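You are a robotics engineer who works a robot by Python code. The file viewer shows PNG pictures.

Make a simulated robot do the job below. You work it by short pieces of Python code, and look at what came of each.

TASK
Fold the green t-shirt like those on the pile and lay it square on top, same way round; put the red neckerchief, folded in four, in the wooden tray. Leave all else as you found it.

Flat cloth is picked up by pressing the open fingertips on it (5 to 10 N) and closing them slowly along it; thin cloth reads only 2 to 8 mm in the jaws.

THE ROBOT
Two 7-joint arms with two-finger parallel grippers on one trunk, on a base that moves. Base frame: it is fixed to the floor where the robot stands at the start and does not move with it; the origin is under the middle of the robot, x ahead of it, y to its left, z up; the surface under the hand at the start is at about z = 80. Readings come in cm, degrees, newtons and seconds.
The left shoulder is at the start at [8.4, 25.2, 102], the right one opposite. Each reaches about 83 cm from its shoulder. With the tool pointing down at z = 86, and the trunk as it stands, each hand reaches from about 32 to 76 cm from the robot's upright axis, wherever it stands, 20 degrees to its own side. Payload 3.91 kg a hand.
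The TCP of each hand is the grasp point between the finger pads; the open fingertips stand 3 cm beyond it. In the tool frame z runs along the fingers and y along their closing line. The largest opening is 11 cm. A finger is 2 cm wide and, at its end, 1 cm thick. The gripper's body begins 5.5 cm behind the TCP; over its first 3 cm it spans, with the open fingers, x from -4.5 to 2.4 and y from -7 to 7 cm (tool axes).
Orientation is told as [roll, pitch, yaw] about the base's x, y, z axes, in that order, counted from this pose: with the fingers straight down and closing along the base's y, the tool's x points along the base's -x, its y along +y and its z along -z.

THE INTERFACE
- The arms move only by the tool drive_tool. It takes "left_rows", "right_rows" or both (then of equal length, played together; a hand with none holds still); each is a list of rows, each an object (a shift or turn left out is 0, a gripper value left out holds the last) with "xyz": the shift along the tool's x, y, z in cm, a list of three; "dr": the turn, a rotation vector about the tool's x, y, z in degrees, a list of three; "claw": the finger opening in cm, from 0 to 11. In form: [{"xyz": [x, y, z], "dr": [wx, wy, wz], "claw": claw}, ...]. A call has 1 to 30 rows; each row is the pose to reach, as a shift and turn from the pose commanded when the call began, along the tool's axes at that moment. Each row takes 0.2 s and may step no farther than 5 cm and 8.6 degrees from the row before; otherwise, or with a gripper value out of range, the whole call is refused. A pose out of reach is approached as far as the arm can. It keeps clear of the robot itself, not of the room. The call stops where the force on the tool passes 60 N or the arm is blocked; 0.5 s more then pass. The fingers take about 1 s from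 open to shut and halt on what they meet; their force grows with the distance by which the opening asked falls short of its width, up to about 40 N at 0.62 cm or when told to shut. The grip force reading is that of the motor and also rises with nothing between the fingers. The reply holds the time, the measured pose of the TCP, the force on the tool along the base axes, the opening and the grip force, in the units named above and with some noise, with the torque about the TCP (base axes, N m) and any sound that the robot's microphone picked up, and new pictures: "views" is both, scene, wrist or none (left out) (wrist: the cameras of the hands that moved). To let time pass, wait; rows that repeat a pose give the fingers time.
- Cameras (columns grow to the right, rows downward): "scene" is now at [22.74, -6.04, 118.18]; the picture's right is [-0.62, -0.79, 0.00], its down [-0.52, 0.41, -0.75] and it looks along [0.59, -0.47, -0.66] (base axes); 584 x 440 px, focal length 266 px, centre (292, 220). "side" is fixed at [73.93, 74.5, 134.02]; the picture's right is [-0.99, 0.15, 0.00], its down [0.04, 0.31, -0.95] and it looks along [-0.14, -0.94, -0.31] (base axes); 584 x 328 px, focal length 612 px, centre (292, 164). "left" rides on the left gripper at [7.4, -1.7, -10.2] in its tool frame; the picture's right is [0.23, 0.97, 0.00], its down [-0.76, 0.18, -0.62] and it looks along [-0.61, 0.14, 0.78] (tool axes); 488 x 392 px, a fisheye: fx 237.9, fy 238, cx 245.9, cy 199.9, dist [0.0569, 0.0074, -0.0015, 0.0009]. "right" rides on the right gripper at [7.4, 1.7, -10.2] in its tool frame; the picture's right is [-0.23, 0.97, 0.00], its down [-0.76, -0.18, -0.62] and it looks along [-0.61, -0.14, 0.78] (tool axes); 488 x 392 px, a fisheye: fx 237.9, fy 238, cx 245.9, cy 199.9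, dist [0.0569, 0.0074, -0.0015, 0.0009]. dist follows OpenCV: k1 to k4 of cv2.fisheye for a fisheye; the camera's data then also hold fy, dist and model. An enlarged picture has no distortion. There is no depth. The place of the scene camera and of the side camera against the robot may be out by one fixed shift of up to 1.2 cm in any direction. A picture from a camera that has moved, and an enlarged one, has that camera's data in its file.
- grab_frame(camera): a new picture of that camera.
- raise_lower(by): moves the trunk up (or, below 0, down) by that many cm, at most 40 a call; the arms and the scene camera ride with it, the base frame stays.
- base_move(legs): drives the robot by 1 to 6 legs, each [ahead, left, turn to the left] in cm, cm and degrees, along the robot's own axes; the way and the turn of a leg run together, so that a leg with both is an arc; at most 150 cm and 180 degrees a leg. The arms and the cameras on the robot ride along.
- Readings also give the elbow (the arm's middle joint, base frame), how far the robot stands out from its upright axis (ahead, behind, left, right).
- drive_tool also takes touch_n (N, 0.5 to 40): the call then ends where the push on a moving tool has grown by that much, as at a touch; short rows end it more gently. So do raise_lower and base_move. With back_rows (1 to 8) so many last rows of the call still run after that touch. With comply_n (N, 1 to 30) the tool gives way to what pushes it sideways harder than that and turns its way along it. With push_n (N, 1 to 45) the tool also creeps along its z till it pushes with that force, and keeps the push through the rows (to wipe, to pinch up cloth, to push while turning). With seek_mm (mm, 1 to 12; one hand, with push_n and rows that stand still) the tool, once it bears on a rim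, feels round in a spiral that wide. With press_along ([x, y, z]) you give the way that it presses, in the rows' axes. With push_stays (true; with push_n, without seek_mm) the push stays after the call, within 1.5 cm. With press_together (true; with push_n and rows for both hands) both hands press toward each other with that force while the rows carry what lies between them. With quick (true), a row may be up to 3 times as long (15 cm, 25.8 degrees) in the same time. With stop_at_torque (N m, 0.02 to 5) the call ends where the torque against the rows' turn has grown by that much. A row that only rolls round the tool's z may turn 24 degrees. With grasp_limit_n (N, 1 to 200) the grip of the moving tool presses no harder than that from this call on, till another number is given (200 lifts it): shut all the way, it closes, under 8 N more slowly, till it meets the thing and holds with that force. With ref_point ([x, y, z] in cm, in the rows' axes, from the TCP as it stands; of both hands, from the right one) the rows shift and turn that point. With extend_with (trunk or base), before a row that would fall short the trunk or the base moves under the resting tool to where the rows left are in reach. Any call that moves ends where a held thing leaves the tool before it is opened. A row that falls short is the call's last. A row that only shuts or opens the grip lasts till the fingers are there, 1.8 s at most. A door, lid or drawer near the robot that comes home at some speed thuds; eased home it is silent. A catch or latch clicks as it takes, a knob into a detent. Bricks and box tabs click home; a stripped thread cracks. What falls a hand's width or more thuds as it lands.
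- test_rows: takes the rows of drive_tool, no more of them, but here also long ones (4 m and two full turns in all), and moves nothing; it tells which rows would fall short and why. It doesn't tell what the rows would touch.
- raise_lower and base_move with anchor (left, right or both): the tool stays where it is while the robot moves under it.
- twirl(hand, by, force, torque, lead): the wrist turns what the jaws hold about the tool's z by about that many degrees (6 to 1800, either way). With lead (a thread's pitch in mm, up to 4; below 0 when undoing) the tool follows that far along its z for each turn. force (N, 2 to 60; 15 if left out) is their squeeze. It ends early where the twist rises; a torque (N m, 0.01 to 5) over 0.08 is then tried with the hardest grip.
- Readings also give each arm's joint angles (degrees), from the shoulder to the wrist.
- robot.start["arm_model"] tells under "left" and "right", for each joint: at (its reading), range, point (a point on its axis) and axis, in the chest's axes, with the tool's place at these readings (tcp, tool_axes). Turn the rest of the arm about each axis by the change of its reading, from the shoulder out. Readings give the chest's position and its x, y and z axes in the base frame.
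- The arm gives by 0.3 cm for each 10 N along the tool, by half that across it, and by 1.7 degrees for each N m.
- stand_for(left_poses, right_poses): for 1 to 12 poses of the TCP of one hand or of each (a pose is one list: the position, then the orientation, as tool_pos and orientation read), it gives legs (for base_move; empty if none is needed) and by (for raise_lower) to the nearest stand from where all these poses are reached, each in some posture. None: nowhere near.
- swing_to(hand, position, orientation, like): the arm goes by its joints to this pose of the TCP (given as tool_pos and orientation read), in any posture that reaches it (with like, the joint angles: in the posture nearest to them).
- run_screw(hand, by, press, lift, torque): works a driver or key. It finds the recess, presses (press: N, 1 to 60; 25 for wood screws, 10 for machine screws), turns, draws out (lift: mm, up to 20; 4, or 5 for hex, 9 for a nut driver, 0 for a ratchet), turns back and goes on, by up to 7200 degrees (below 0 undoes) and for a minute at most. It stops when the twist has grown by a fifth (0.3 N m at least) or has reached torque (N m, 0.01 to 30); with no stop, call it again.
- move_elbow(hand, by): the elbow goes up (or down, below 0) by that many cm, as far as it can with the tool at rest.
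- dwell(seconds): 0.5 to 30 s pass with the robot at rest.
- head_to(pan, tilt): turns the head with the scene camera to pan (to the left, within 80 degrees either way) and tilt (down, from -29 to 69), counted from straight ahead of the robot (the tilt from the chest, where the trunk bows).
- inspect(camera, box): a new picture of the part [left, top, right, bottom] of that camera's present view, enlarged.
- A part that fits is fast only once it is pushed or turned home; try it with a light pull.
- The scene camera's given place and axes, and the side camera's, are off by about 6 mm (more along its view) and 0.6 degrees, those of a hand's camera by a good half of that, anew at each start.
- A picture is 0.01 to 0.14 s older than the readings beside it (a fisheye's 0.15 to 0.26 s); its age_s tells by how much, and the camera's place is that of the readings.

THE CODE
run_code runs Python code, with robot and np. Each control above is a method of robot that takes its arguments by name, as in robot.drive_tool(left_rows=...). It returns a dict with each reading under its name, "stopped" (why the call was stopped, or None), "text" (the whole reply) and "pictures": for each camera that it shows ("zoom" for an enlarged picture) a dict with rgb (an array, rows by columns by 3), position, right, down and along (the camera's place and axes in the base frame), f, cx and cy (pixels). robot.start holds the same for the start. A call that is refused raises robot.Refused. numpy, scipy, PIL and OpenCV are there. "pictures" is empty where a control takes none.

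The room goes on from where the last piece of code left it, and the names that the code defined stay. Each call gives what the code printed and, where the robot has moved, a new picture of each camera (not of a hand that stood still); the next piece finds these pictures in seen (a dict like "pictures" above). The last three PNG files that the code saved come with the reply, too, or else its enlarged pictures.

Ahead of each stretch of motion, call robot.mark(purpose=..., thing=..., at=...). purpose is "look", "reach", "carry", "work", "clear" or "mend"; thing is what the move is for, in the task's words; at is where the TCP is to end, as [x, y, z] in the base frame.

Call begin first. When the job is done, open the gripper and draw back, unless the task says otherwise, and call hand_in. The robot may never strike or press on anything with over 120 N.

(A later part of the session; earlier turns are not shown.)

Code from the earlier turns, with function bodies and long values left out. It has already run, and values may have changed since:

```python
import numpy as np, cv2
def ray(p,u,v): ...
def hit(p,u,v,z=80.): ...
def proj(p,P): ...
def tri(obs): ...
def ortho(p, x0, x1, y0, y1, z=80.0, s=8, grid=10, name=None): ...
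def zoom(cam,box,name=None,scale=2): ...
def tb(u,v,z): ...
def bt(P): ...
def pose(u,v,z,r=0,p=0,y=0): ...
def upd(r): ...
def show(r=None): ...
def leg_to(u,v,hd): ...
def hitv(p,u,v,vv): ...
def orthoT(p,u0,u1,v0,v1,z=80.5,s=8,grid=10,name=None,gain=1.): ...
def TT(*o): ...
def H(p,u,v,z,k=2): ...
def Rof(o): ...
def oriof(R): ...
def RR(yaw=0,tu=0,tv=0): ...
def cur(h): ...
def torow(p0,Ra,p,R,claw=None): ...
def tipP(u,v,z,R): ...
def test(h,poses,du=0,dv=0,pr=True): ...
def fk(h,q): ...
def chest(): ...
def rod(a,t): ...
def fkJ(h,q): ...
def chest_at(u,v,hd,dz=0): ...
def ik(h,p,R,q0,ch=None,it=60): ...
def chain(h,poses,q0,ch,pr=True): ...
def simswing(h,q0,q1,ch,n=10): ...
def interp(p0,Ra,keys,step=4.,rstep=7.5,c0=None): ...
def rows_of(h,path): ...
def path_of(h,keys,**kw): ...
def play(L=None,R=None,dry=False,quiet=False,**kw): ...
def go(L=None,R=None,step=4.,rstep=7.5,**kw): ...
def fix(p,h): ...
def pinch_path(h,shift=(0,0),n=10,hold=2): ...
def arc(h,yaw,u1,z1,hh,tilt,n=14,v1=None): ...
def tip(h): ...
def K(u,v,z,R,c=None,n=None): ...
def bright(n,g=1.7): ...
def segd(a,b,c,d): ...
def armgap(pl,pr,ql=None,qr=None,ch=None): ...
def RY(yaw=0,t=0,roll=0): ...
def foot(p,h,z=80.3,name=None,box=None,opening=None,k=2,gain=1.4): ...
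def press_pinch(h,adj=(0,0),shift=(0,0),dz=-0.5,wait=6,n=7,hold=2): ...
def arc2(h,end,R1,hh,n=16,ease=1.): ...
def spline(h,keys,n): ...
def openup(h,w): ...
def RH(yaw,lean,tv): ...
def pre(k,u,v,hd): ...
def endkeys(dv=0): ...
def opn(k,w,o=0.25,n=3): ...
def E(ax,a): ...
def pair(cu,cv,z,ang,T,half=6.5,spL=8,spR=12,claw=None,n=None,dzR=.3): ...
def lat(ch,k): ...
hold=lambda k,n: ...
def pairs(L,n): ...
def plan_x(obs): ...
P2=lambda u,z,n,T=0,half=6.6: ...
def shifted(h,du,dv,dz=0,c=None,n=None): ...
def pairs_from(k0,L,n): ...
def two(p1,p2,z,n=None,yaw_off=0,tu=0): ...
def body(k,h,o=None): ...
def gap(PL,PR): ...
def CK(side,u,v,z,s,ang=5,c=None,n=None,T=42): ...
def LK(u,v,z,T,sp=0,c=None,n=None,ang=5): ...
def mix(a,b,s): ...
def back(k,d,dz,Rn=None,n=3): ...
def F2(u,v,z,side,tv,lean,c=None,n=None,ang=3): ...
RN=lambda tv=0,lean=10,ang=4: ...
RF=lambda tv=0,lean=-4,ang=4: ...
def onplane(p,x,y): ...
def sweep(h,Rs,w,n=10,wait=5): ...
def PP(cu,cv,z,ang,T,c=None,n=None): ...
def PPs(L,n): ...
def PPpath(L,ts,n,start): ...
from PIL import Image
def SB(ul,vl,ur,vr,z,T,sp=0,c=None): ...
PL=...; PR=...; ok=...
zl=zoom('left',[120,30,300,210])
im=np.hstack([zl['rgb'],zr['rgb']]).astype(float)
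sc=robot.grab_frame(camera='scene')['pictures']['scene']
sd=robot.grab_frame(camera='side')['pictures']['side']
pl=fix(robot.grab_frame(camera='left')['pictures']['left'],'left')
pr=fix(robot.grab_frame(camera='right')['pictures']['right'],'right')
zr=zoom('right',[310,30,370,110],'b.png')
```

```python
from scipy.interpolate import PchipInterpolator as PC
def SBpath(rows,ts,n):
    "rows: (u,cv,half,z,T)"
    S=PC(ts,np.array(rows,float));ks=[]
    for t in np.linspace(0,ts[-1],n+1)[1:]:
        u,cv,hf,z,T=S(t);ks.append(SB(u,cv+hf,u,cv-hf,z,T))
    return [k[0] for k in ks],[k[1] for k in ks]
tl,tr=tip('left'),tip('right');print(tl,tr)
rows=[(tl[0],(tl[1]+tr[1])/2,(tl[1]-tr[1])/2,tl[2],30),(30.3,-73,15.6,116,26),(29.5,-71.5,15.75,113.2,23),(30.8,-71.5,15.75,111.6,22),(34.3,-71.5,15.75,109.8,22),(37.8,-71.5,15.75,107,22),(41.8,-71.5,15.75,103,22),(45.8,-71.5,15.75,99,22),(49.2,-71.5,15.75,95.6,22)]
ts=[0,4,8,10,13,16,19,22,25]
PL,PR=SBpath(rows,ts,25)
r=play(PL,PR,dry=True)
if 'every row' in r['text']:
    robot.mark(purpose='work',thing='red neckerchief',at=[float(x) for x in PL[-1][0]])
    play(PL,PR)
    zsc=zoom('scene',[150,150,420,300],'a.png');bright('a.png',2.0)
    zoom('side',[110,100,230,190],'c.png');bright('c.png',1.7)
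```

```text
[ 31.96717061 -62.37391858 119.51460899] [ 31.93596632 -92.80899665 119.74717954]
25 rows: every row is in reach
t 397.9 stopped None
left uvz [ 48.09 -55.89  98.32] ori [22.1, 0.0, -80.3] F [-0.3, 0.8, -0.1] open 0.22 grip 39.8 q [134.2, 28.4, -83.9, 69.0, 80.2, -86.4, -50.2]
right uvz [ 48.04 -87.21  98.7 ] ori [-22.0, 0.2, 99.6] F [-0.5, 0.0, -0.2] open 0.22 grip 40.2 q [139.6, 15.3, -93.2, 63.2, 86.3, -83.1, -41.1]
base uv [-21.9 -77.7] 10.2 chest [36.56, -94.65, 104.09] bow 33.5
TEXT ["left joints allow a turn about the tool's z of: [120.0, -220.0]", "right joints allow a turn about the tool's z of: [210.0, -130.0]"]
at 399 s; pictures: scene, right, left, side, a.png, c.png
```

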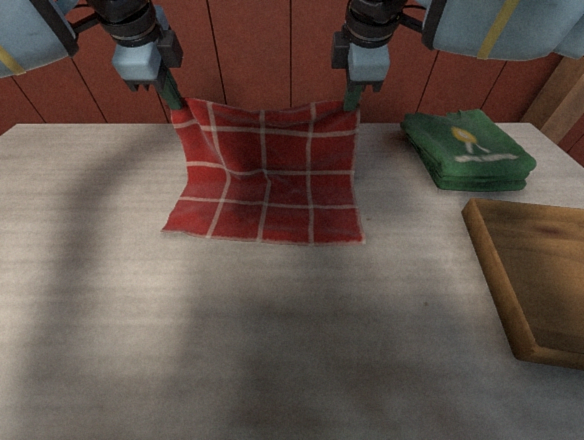

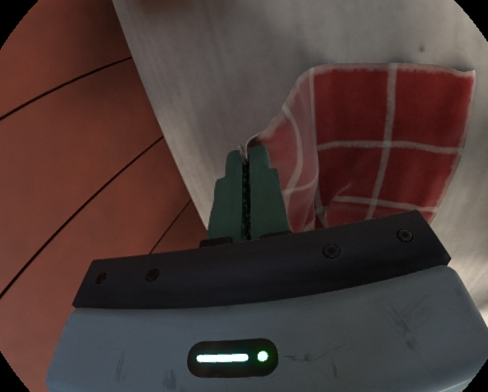

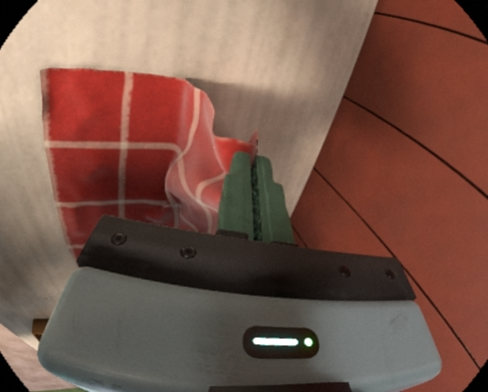

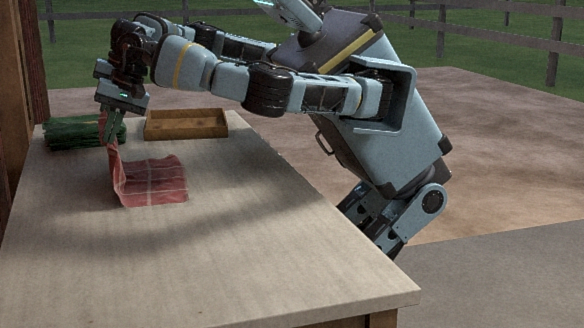

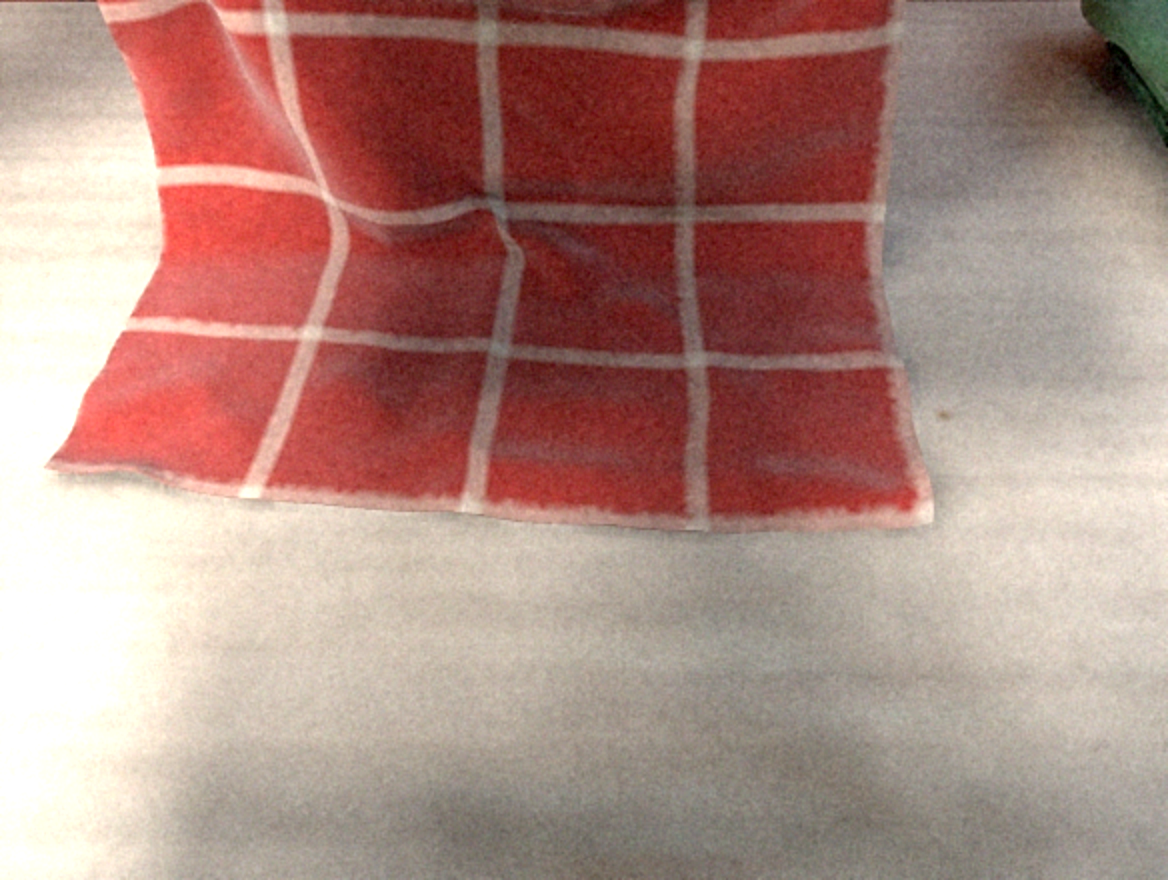

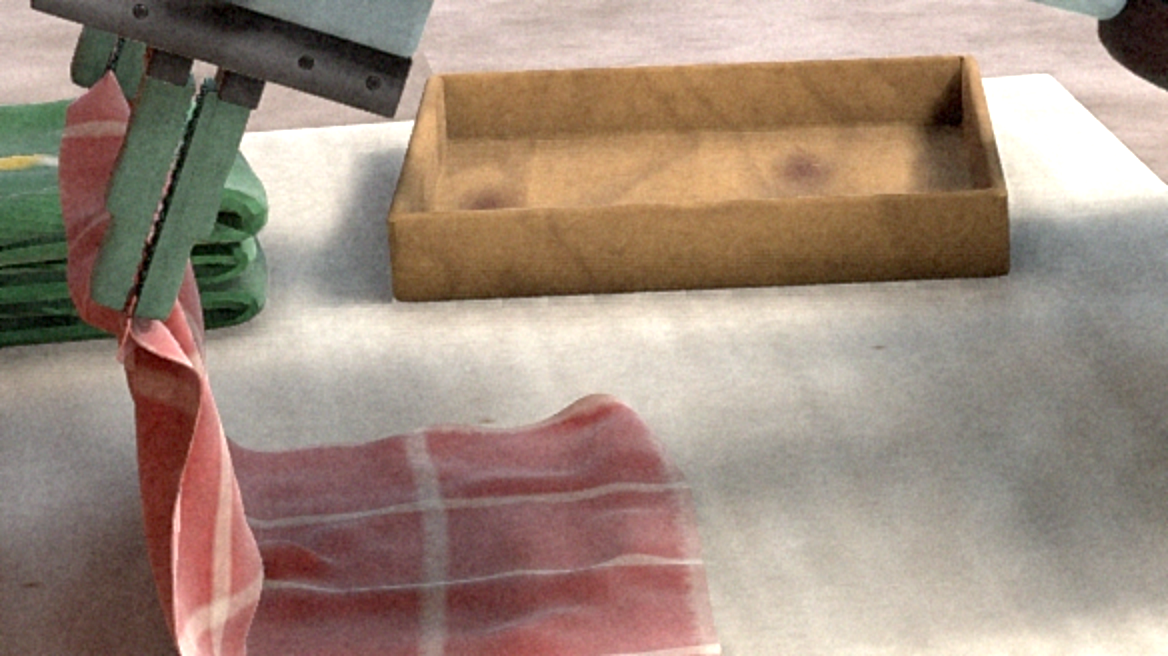

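```python
pl=fix(robot.grab_frame(camera='left')['pictures']['left'],'left'); pr=fix(robot.grab_frame(camera='right')['pictures']['right'],'right')
print('A',H(pl,2*41,2*70,80.6),H(zsc,47,467,80.6),TT((pl,82,140),(zsc,47,467)))
print('B',H(pr,2*475,2*71,80.6),H(zsc,932,521,80.3),TT((pr,950,142),(zsc,932,521)))
print('stripe1 L',H(pl,2*130,2*72,80.1),H(zsc,125,325,80.1),'R',H(pr,2*392,2*63,80.5),H(zsc,895,358,80.1))
print('near edge',[H(zsc,x,y,80.1) for x,y in[(250,497),(472,512),(698,530)]])
print('mid stripe', TT((pl,2*197,2*86),(zsc,159,177)),TT((pr,2*311,2*70),(zsc,884,211)))
a=orthoT(pl,25,60,-75,-48,80.1,s=20,grid=5,gain=1.5);b=orthoT(pr,25,60,-97,-70,80.45,s=20,grid=5,gain=1.7)
Image.fromarray(np.hstack([a,b])).save('a.png')
zoom('scene',[150,80,380,200],'b.png');bright('b.png',2.0)
```

```text
A [ 32.4 -53.3  80.6] [ 33.  -52.8  80.6] (array([ 32.6, -53.2,  81.1]), [0.03, 0.03])
B [ 29.8 -89.7  80.6] [ 30.8 -89.8  80.3] (array([ 30.1, -89.7,  81.2]), [0.17, 0.17])
stripe1 L [ 41.5 -53.8  80.1] [ 42.3 -53.2  80.1] R [ 38.7 -90.1  80.5] [ 40.5 -89.8  80.1]
near edge [array([ 31.9, -61.5,  80.1]), array([ 31.2, -70.9,  80.1]), array([ 30.4, -80.2,  80.1])]
mid stripe (array([ 48.1, -54.2,  84.2]), [0.3, 0.3]) (array([ 46.9, -90. ,  83.5]), [0.34, 0.34])
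at 399 s; pictures: a.png, b.png
```

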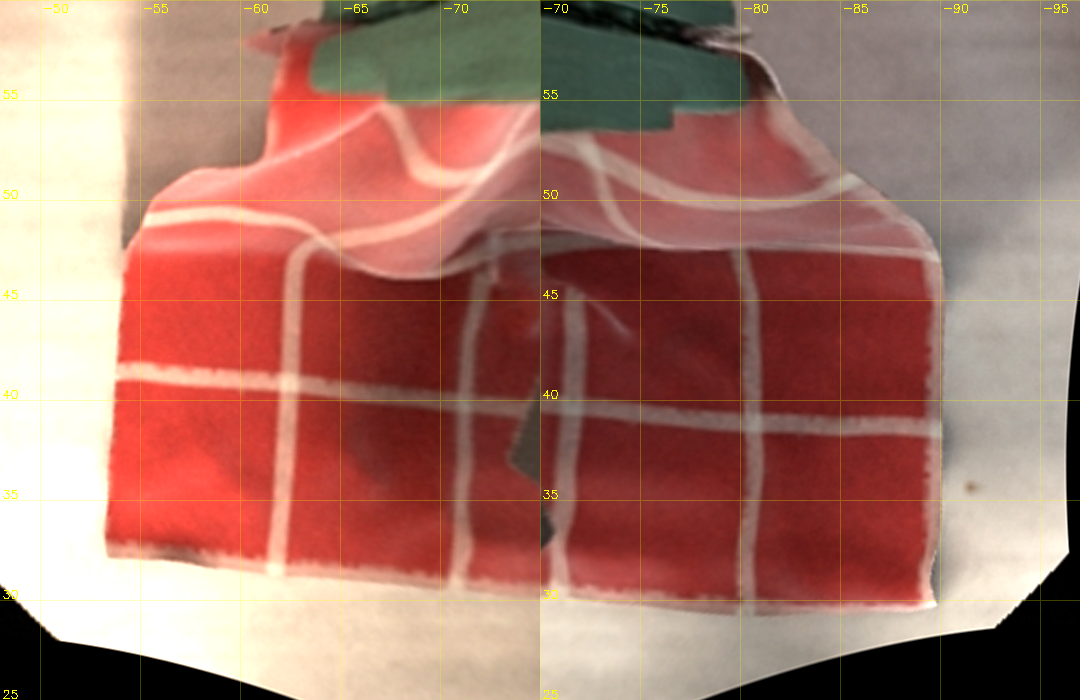

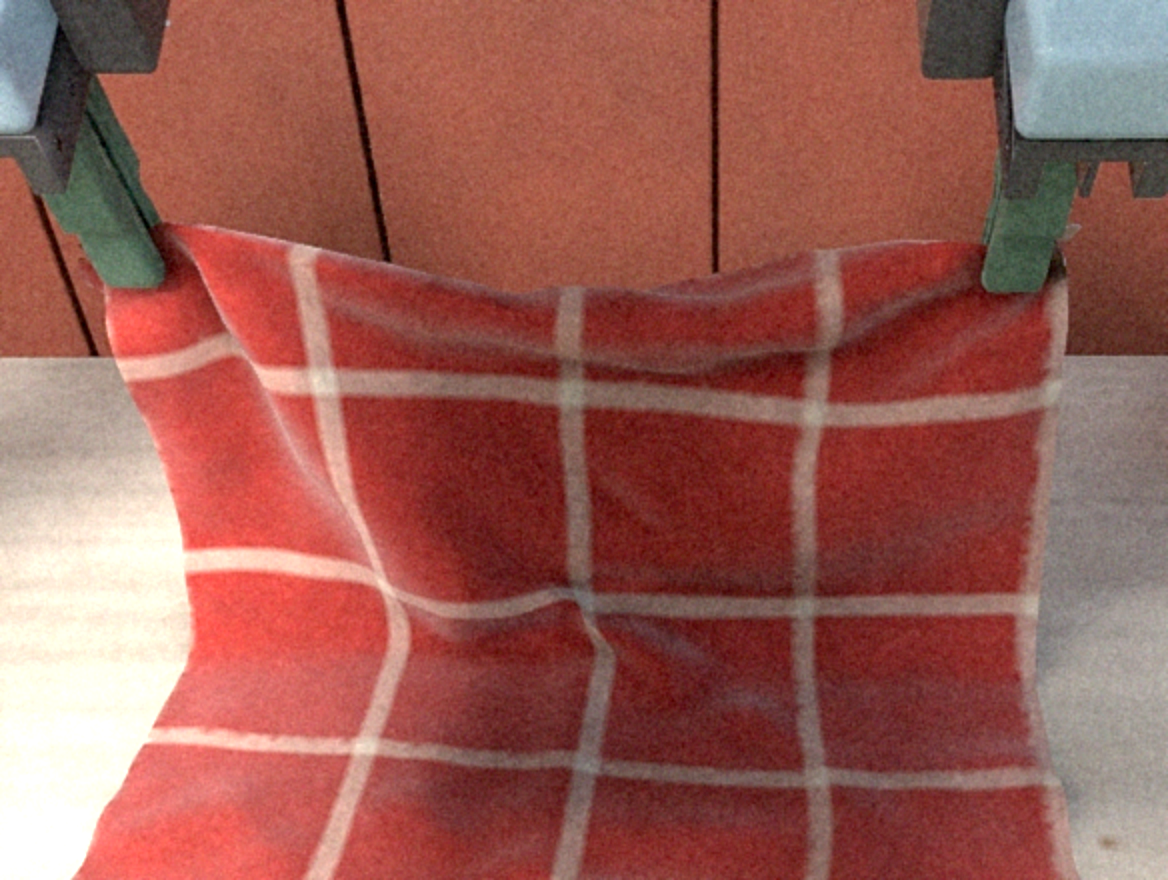

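```python
zb=zoom('scene',[150,80,380,200])
def onu(p,x,y,u):
    a=bt(hit(p,x/2,y/2,80));b=bt(hit(p,x/2,y/2,100));t=(u-a[0])/(b[0]-a[0]);return (a+t*(b-a)).round(1)
for nm,x,y,u in [('Ltip',135,287,49.3),('L s3',120,368,48.5),('L s2',187,562,48.5),('Rtip',1015,292,49.3),('R s3',1058,392,49.3),('R s2',1035,604,47.5),('top mid',570,287,51)]: print(nm,onu(zb,x,y,u))
print(tip('left'),tip('right'))
zl=zoom('left',[150,60,290,200]);zr=zoom('right',[210,50,350,190])
im=np.hstack([zl['rgb'],zr['rgb']]).astype(float);Image.fromarray(np.clip(im*1.6,0,255).astype(np.uint8)).resize((1464,732),Image.LANCZOS).save('b.png')
zoom('side',[90,125,150,210],'c.png');bright('c.png',1.6)
```

```text
Ltip [ 49.3 -55.6  95.6]
L s3 [ 48.5 -54.4  92.9]
L s2 [ 48.5 -54.3  84.2]
Rtip [ 49.3 -87.1  95.6]
R s3 [ 49.3 -89.3  91.7]
R s2 [ 47.5 -89.7  83.1]
top mid [ 51.  -71.   94.9]
[ 49.21902796 -55.89177256  95.54041411] [ 49.16643339 -87.22316599  95.91846538]
at 399 s; pictures: b.png, c.png
```

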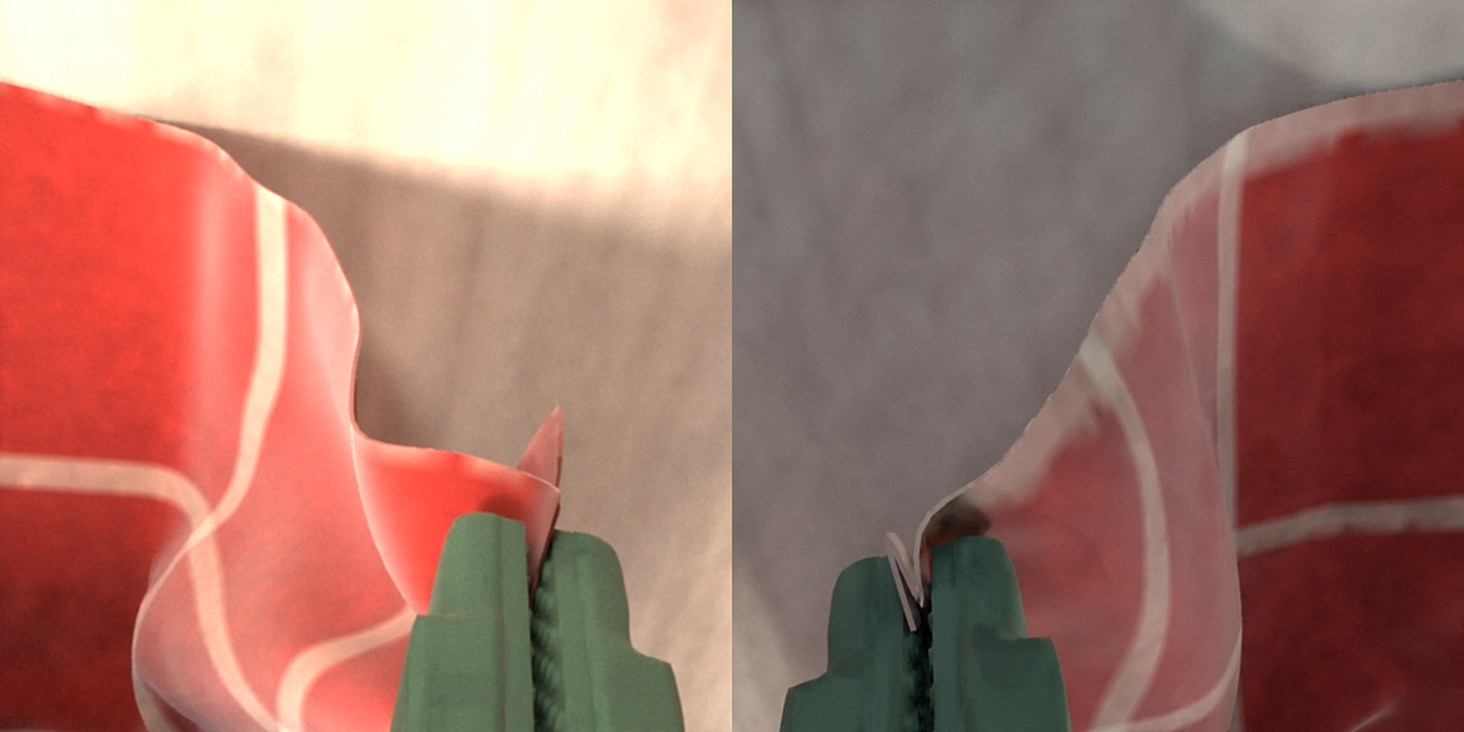

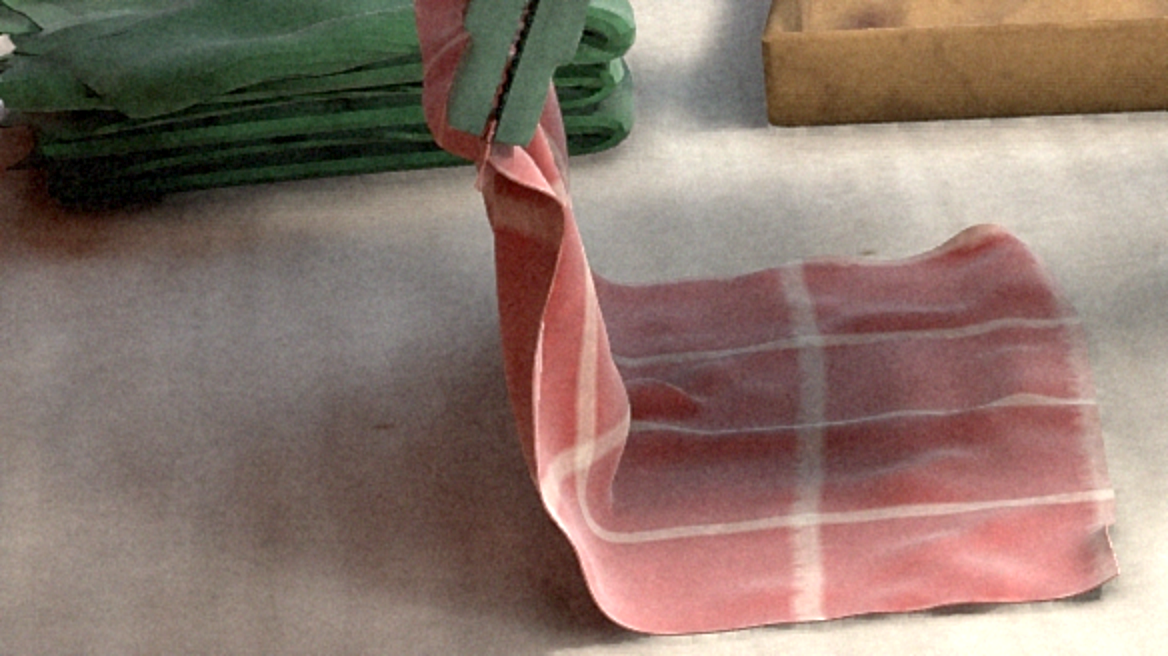

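```python
def SBpath2(rows,ts,n):
    S=PC(ts,np.array(rows,float));ks=[SB(*S(t)) for t in np.linspace(0,ts[-1],n+1)[1:]]
    return [k[0] for k in ks],[k[1] for k in ks]
tl,tr=tip('left'),tip('right')
rows=[(tl[0],tl[1],tr[0],tr[1],tl[2],22),(54,-56.0,51.8,-88.2,92.4,24),(51,-56.0,48.3,-88.3,92.3,27),(46,-55.8,43,-88.1,90.8,32),(41,-55.55,37.8,-87.8,86.6,38),(38.3,-55.4,35,-87.65,82.9,41),(37.6,-55.4,34.3,-87.6,81.6,42)]
PL,PR=SBpath2(rows,[0,5,8,12,16,20,22],22)
r=play(PL,PR,dry=True)
if 'every row' in r['text']:
    robot.mark(purpose='work',thing='red neckerchief',at=[float(x) for x in PL[-1][0]])
    play(PL,PR)
    zsc=zoom('scene',[150,150,420,300],'a.png');bright('a.png',2.0)
    zoom('side',[105,150,205,215],'c.png');bright('c.png',1.7)
```

```text
22 rows: every row is in reach
t 403.4 stopped None
left uvz [ 35.53 -55.3   83.83] ori [41.6, -0.2, -83.4] F [-0.8, 0.6, 0.4] open 0.22 grip 40.1 q [118.7, 52.5, -92.5, 120.8, 44.0, -70.3, -16.4]
right uvz [ 32.19 -87.46  84.15] ori [-42.0, -0.4, 96.8] F [-0.1, 0.7, -0.1] open 0.22 grip 39.9 q [131.5, 30.8, -106.6, 122.0, 46.2, -81.8, 12.7]
base uv [-21.9 -77.7] 10.2 chest [36.57, -94.61, 103.98] bow 33.6
TEXT ["left joints allow a turn about the tool's z of: [190.0, -270.0]", "right joints allow a turn about the tool's z of: [250.0, -210.0]"]
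at 404 s; pictures: scene, right, left, side, a.png, c.png
```

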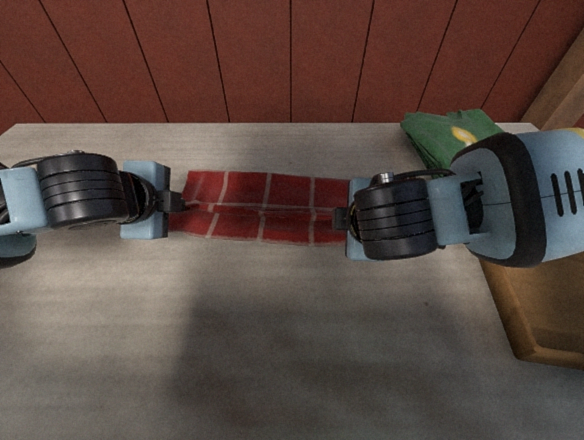

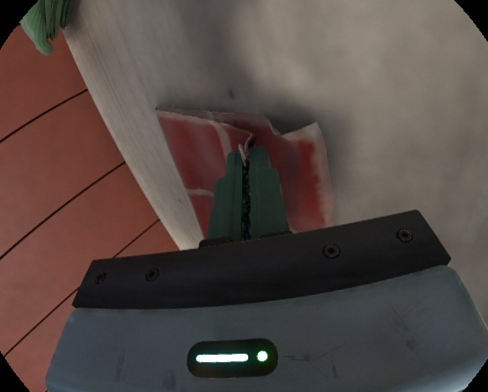

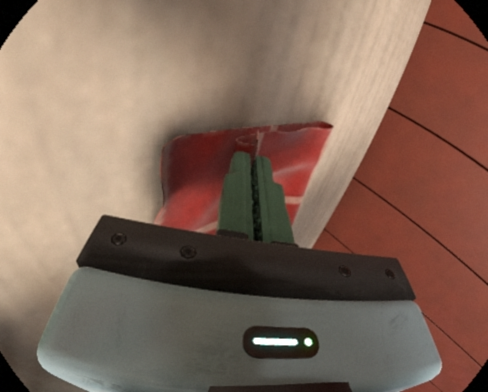

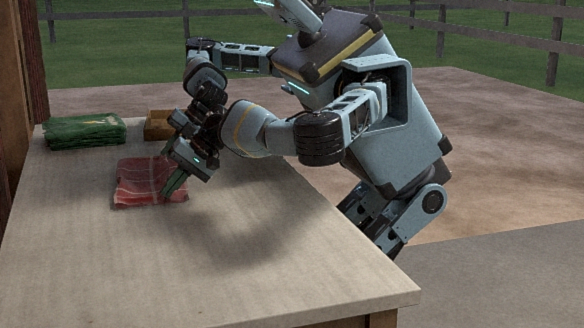

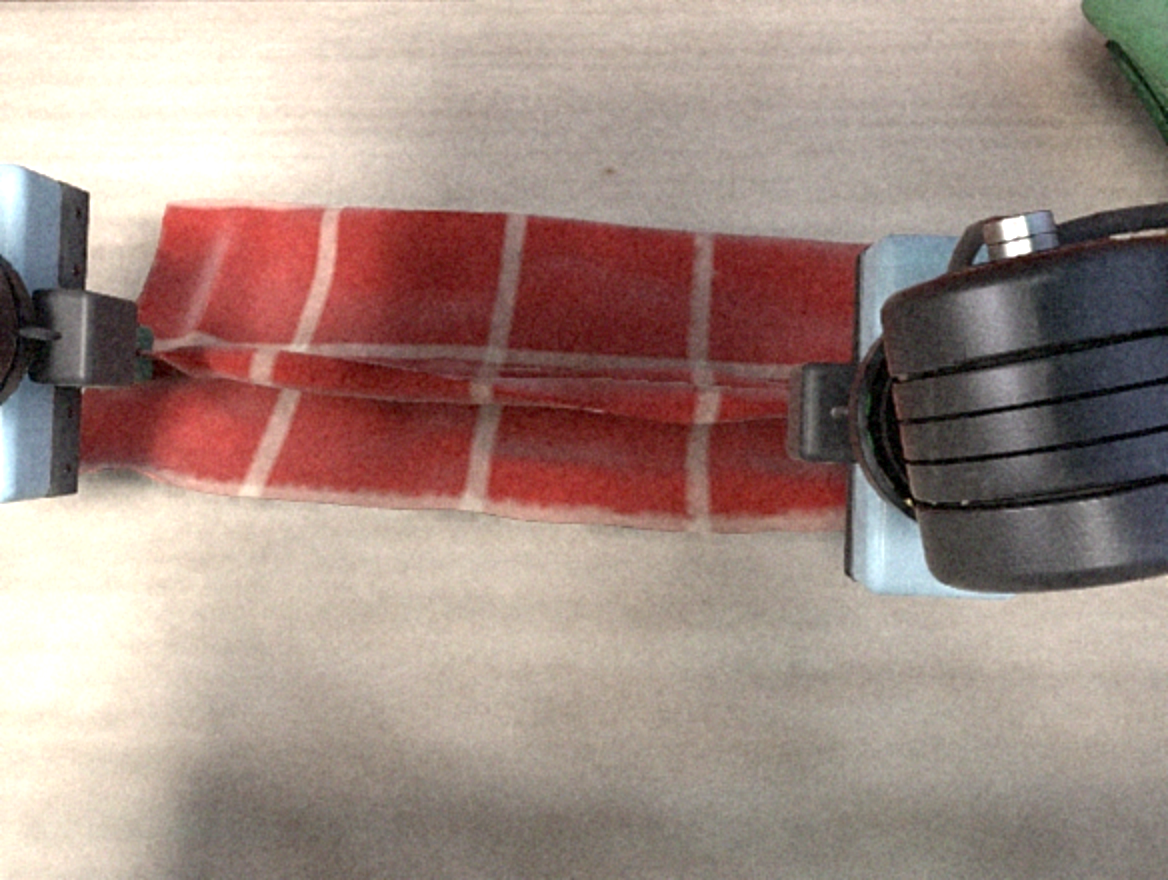

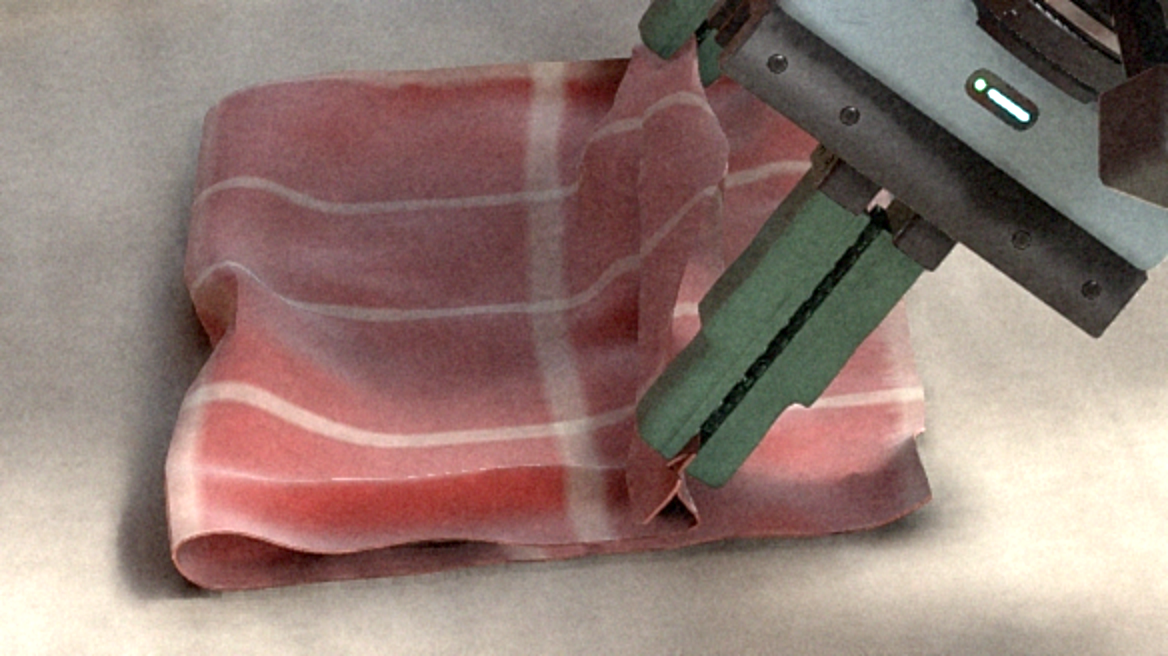

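```python
kl,kr=cur('left'),cur('right')
oL=opn(kl,2.2,.22,3);oR=opn(kr,2.2,.22,3)
bL=back(oL,2.0,1.5);bR=back(oR,2.0,1.5)
RLs=pair(0,0,0,-3.5,-2,6,0,0)[0][1];RRs=pair(0,0,0,-3.5,-2,6,0,0)[1][1]
hL=K(40.5,-55.8,85.5,RLs,2.2,7);hR=K(37.2,-87.6,85.8,RRs,2.2,7)
r=go([oL,bL,hL],[oR,bR,hR],dry=True)
if 'every row' in r['text']:
    robot.mark(purpose='clear',thing='red neckerchief',at=[float(x) for x in hL[0]])
    go([oL,bL,hL],[oR,bR,hR])
    pl=fix(robot.grab_frame(camera='left')['pictures']['left'],'left'); pr=fix(robot.grab_frame(camera='right')['pictures']['right'],'right')
    Image.fromarray(np.hstack([foot(pl,'left',80.3,gain=1.5)[100:520,200:800],foot(pr,'right',80.6,gain=1.7)[100:520,200:800]])).save('b.png')
    zsc=zoom('scene',[150,150,390,270],'a.png');bright('a.png',2.0)
    zoom('side',[105,150,205,215],'c.png');bright('c.png',1.7)
```

```text
13 rows: every row is in reach
t 406.7 stopped None
left uvz [ 40.58 -55.88  88.54] ori [-1.9, -0.1, -83.8] F [-0.5, 0.0, 0.1] open 2.21 grip 0.0 q [127.3, 30.2, -87.7, 72.7, 92.8, -96.1, -51.4]
right uvz [ 37.36 -87.56  88.79] ori [2.4, 0.2, 96.2] F [0.0, -0.2, -0.4] open 2.21 grip 0.1 q [132.4, 21.5, -95.0, 77.9, 100.0, -91.1, -29.8]
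base uv [-21.9 -77.7] 10.2 chest [36.55, -94.64, 104.24] bow 33.4
TEXT ["left joints allow a turn about the tool's z of: [120.0, -220.0]", "right joints allow a turn about the tool's z of: [220.0, -140.0]"]
at 407 s; pictures: scene, right, left, side, b.png, a.png, c.png
```

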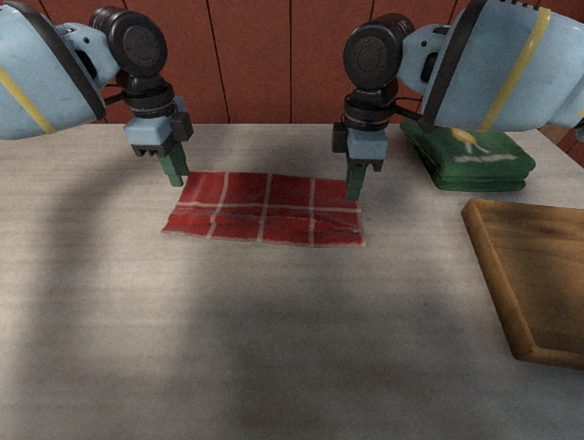

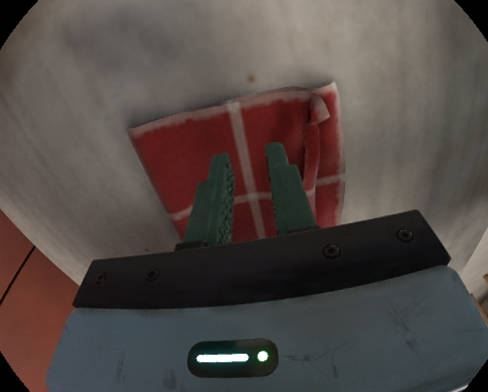

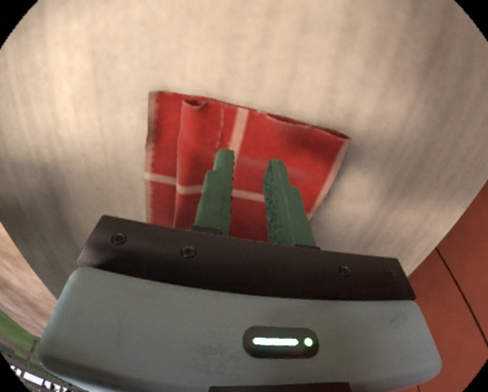

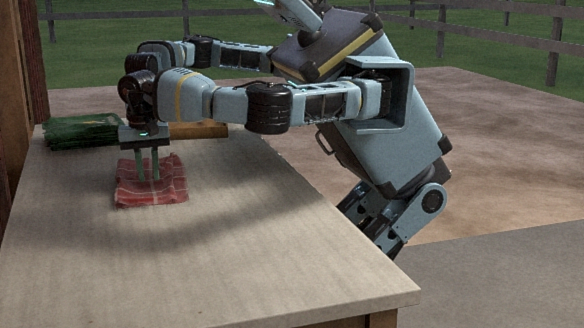

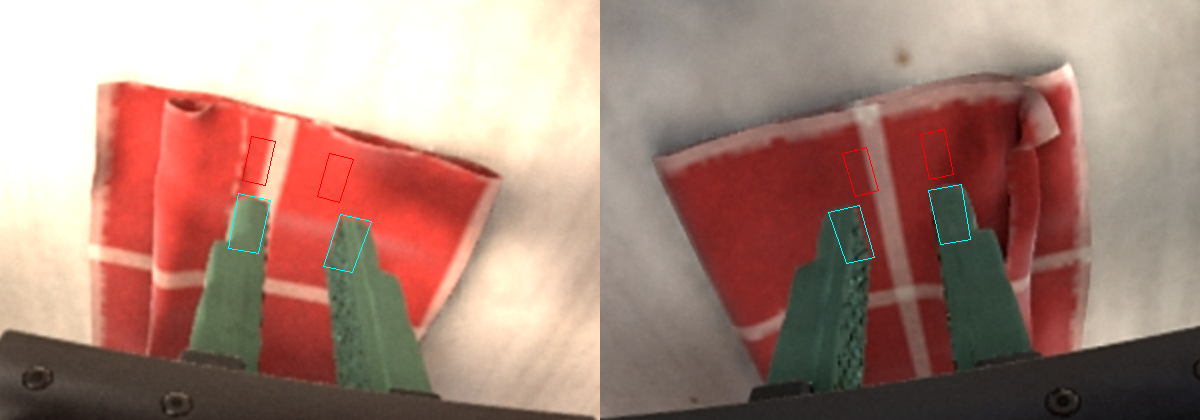

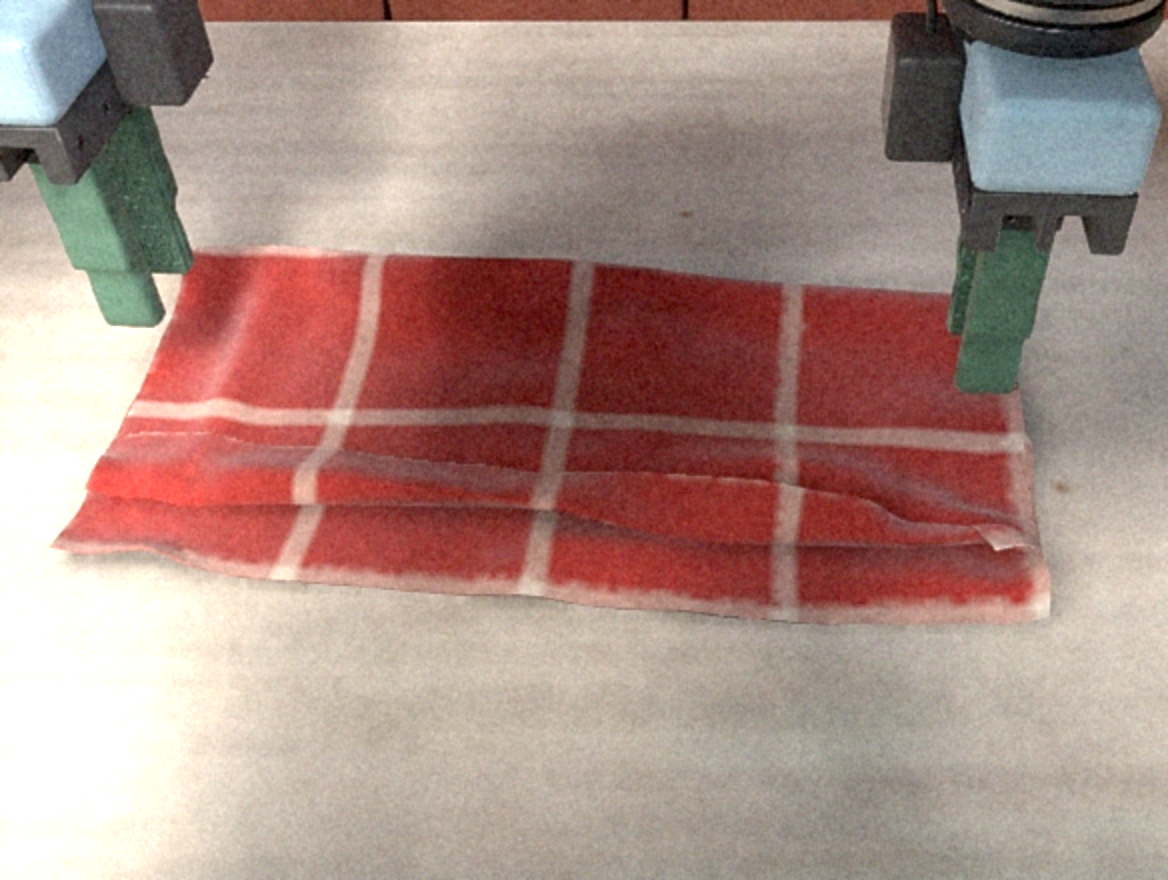

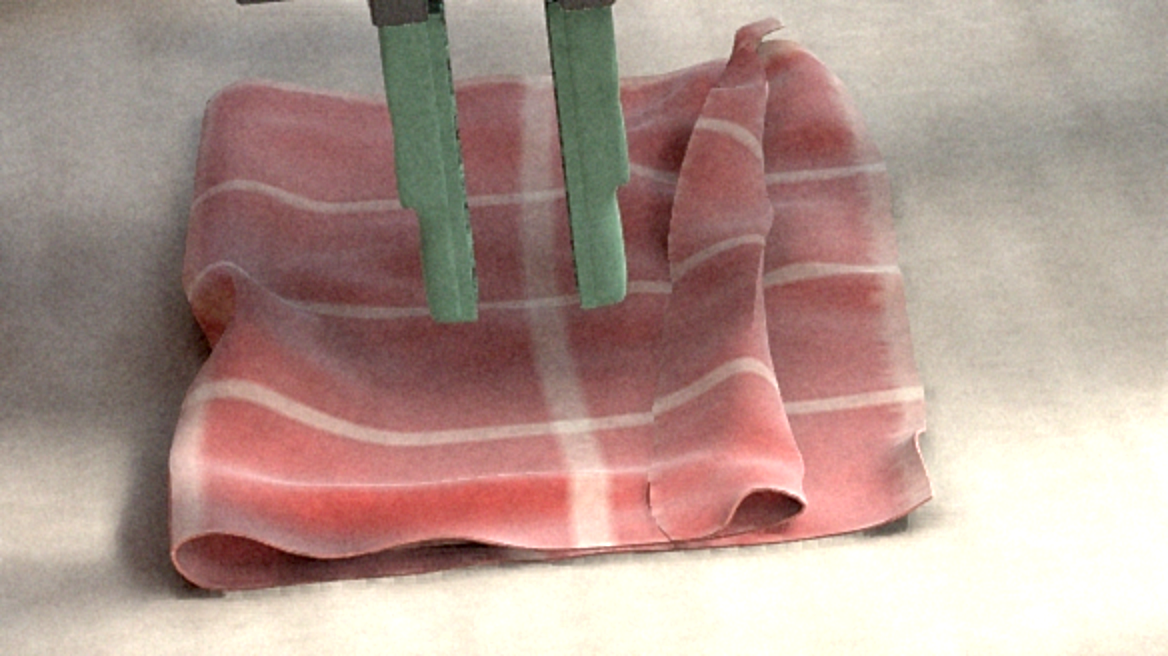

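```python
a=orthoT(pl,26,54,-72,-50,80.4,s=26,grid=5,gain=1.3);b=orthoT(pr,26,54,-93,-71,81.0,s=26,grid=5,gain=1.9)
Image.fromarray(np.hstack([a,b])).save('a.png')
zr=zoom('right',[280,70,360,180],'b.png');bright('b.png',2.0)
print('hem edge scene',[H(zsc,x,y,z) for x,y,z in[(120,437,80.2),(230,440,80.3),(330,452,80.4),(555,473,80.8),(790,483,81.5),(900,518,81.5)]])
print('hem fold scene',[H(zsc,x,y,z) for x,y,z in[(88,493,80.8),(305,505,80.8),(545,510,80.8),(790,545,80.8),(950,548,80.8)]])
print('near edge scene',[H(zsc,x,y,z) for x,y,z in[(52,546,80.6),(283,578,80.1),(530,594,80.1),(785,621,80.1),(1048,617,80.3)]])
```

```text
hem edge scene [array([ 39.1, -53.2,  80.2]), array([ 38.9, -57.9,  80.3]), array([ 38.2, -62.1,  80.4]), array([ 36.7, -71.4,  80.8]), array([ 35.7, -80.6,  81.5]), array([ 34. , -84.6,  81.5])]
hem fold scene [array([ 35.5, -53.3,  80.8]), array([ 35. , -61.9,  80.8]), array([ 34.8, -71.2,  80.8]), array([ 33.2, -80.5,  80.8]), array([ 33.1, -86.5,  80.8])]
near edge scene [array([ 33. , -52.7,  80.6]), array([ 31.9, -61.5,  80.1]), array([ 31.3, -70.8,  80.1]), array([ 30.2, -80.2,  80.1]), array([ 30.3, -89.8,  80.3])]
at 407 s; pictures: a.png, b.png
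```

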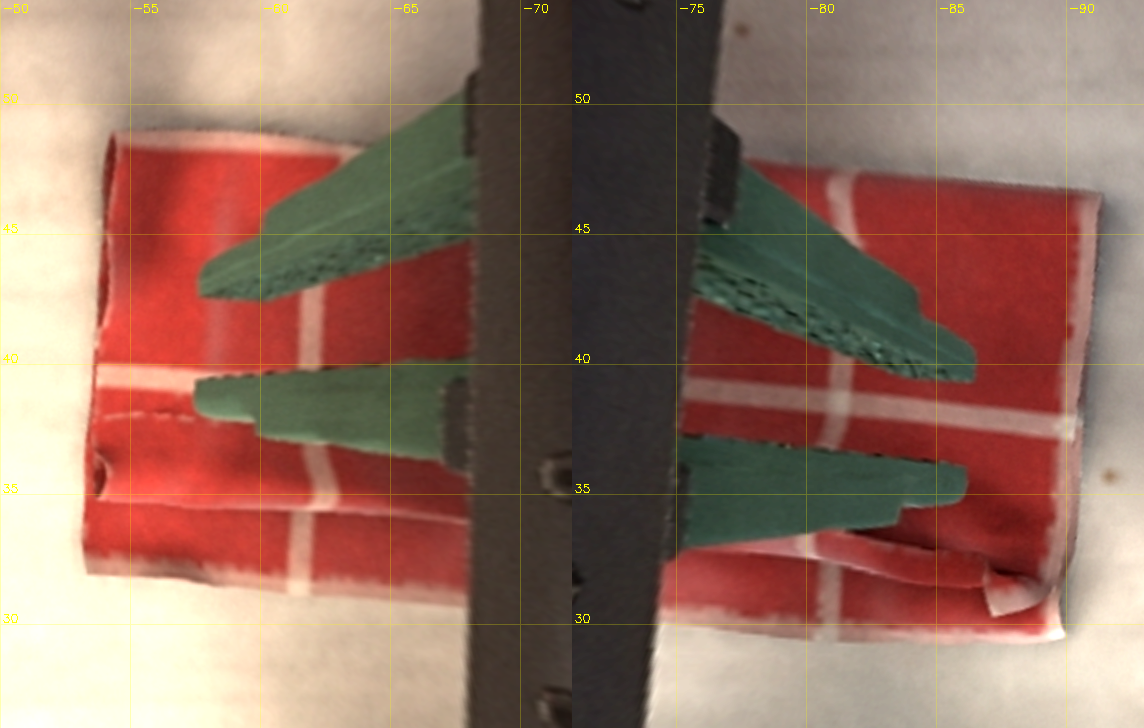

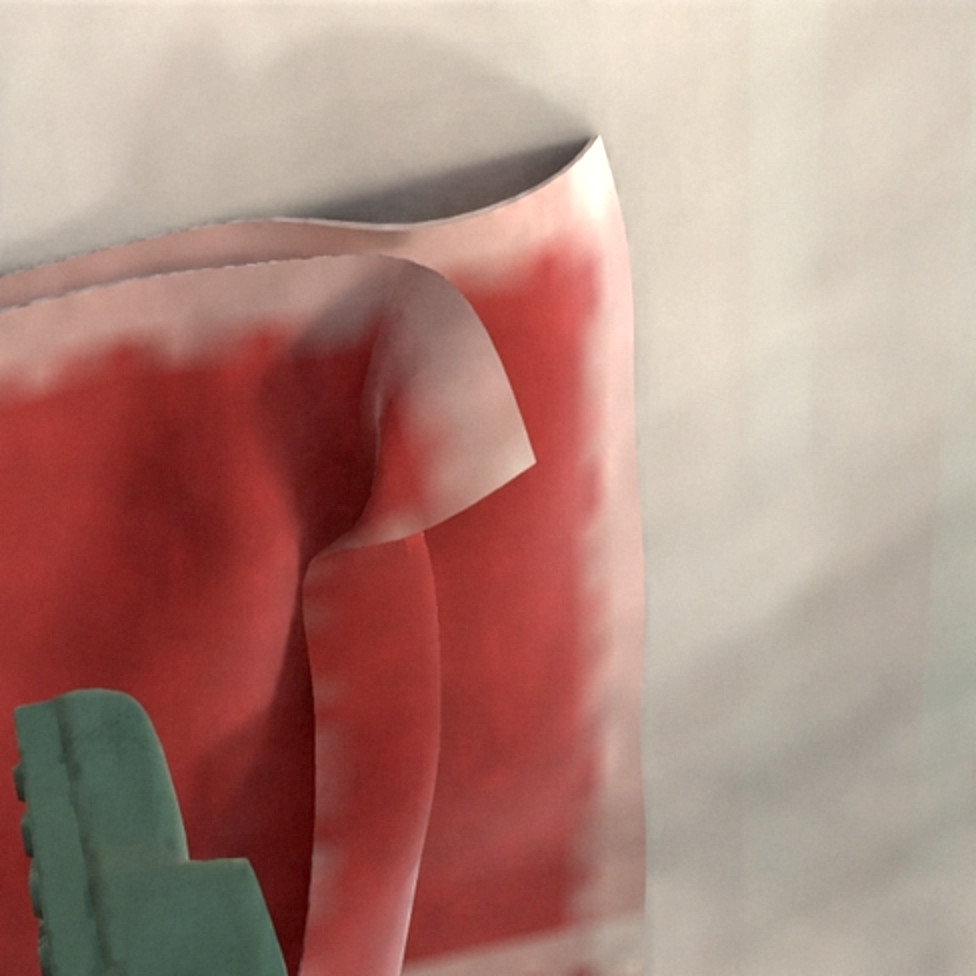

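```python
RLs=pair(0,0,0,-3.5,-1,6,0,0)[0][1];RRs=pair(0,0,0,-3.5,-2,6,0,0)[1][1]
dL=K(40.5,-56.0,80.5,RLs,1.6,4);dR=K(36.2,-87.0,80.9,RRs,1.6,4)
robot.mark(purpose='work',thing='red neckerchief',at=[float(x) for x in dL[0]])
go([dL],[dR],quiet=True);print(tip('left'),tip('right'))
zoom('side',[130,180,200,215],'c.png');bright('c.png',1.7)
zl=zoom('left',[170,90,310,210]);zr=zoom('right',[190,90,330,210])
im=np.hstack([zl['rgb'],zr['rgb']]).astype(float);Image.fromarray(np.clip(im*1.6,0,255).astype(np.uint8)).resize((1464,732),Image.LANCZOS).save('b.png')
show()
```

```text
TEXT ["left joints allow a turn about the tool's z of: [120.0, -220.0]", "right joints allow a turn about the tool's z of: [200.0, -140.0]"]
[ 40.56628637 -55.91482645  80.51046148] [ 36.28471864 -87.04809342  80.90133869]
t 408.0 stopped None
left uvz [ 40.62 -55.92  83.51] ori [-1.0, 0.1, -83.8] F [-0.1, 0.0, 0.0] open 1.62 grip 0.0 q [123.2, 30.8, -89.9, 74.1, 89.9, -90.4, -50.8]
right uvz [ 36.37 -87.04  83.9 ] ori [1.7, 0.2, 96.2] F [0.0, -0.2, -0.5] open 1.62 grip 0.1 q [127.9, 22.1, -96.5, 81.5, 95.7, -86.6, -26.9]
base uv [-21.9 -77.7] 10.2 chest [36.52, -94.67, 104.33] bow 33.4
at 408 s; pictures: scene, right, left, side, c.png, b.png
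```

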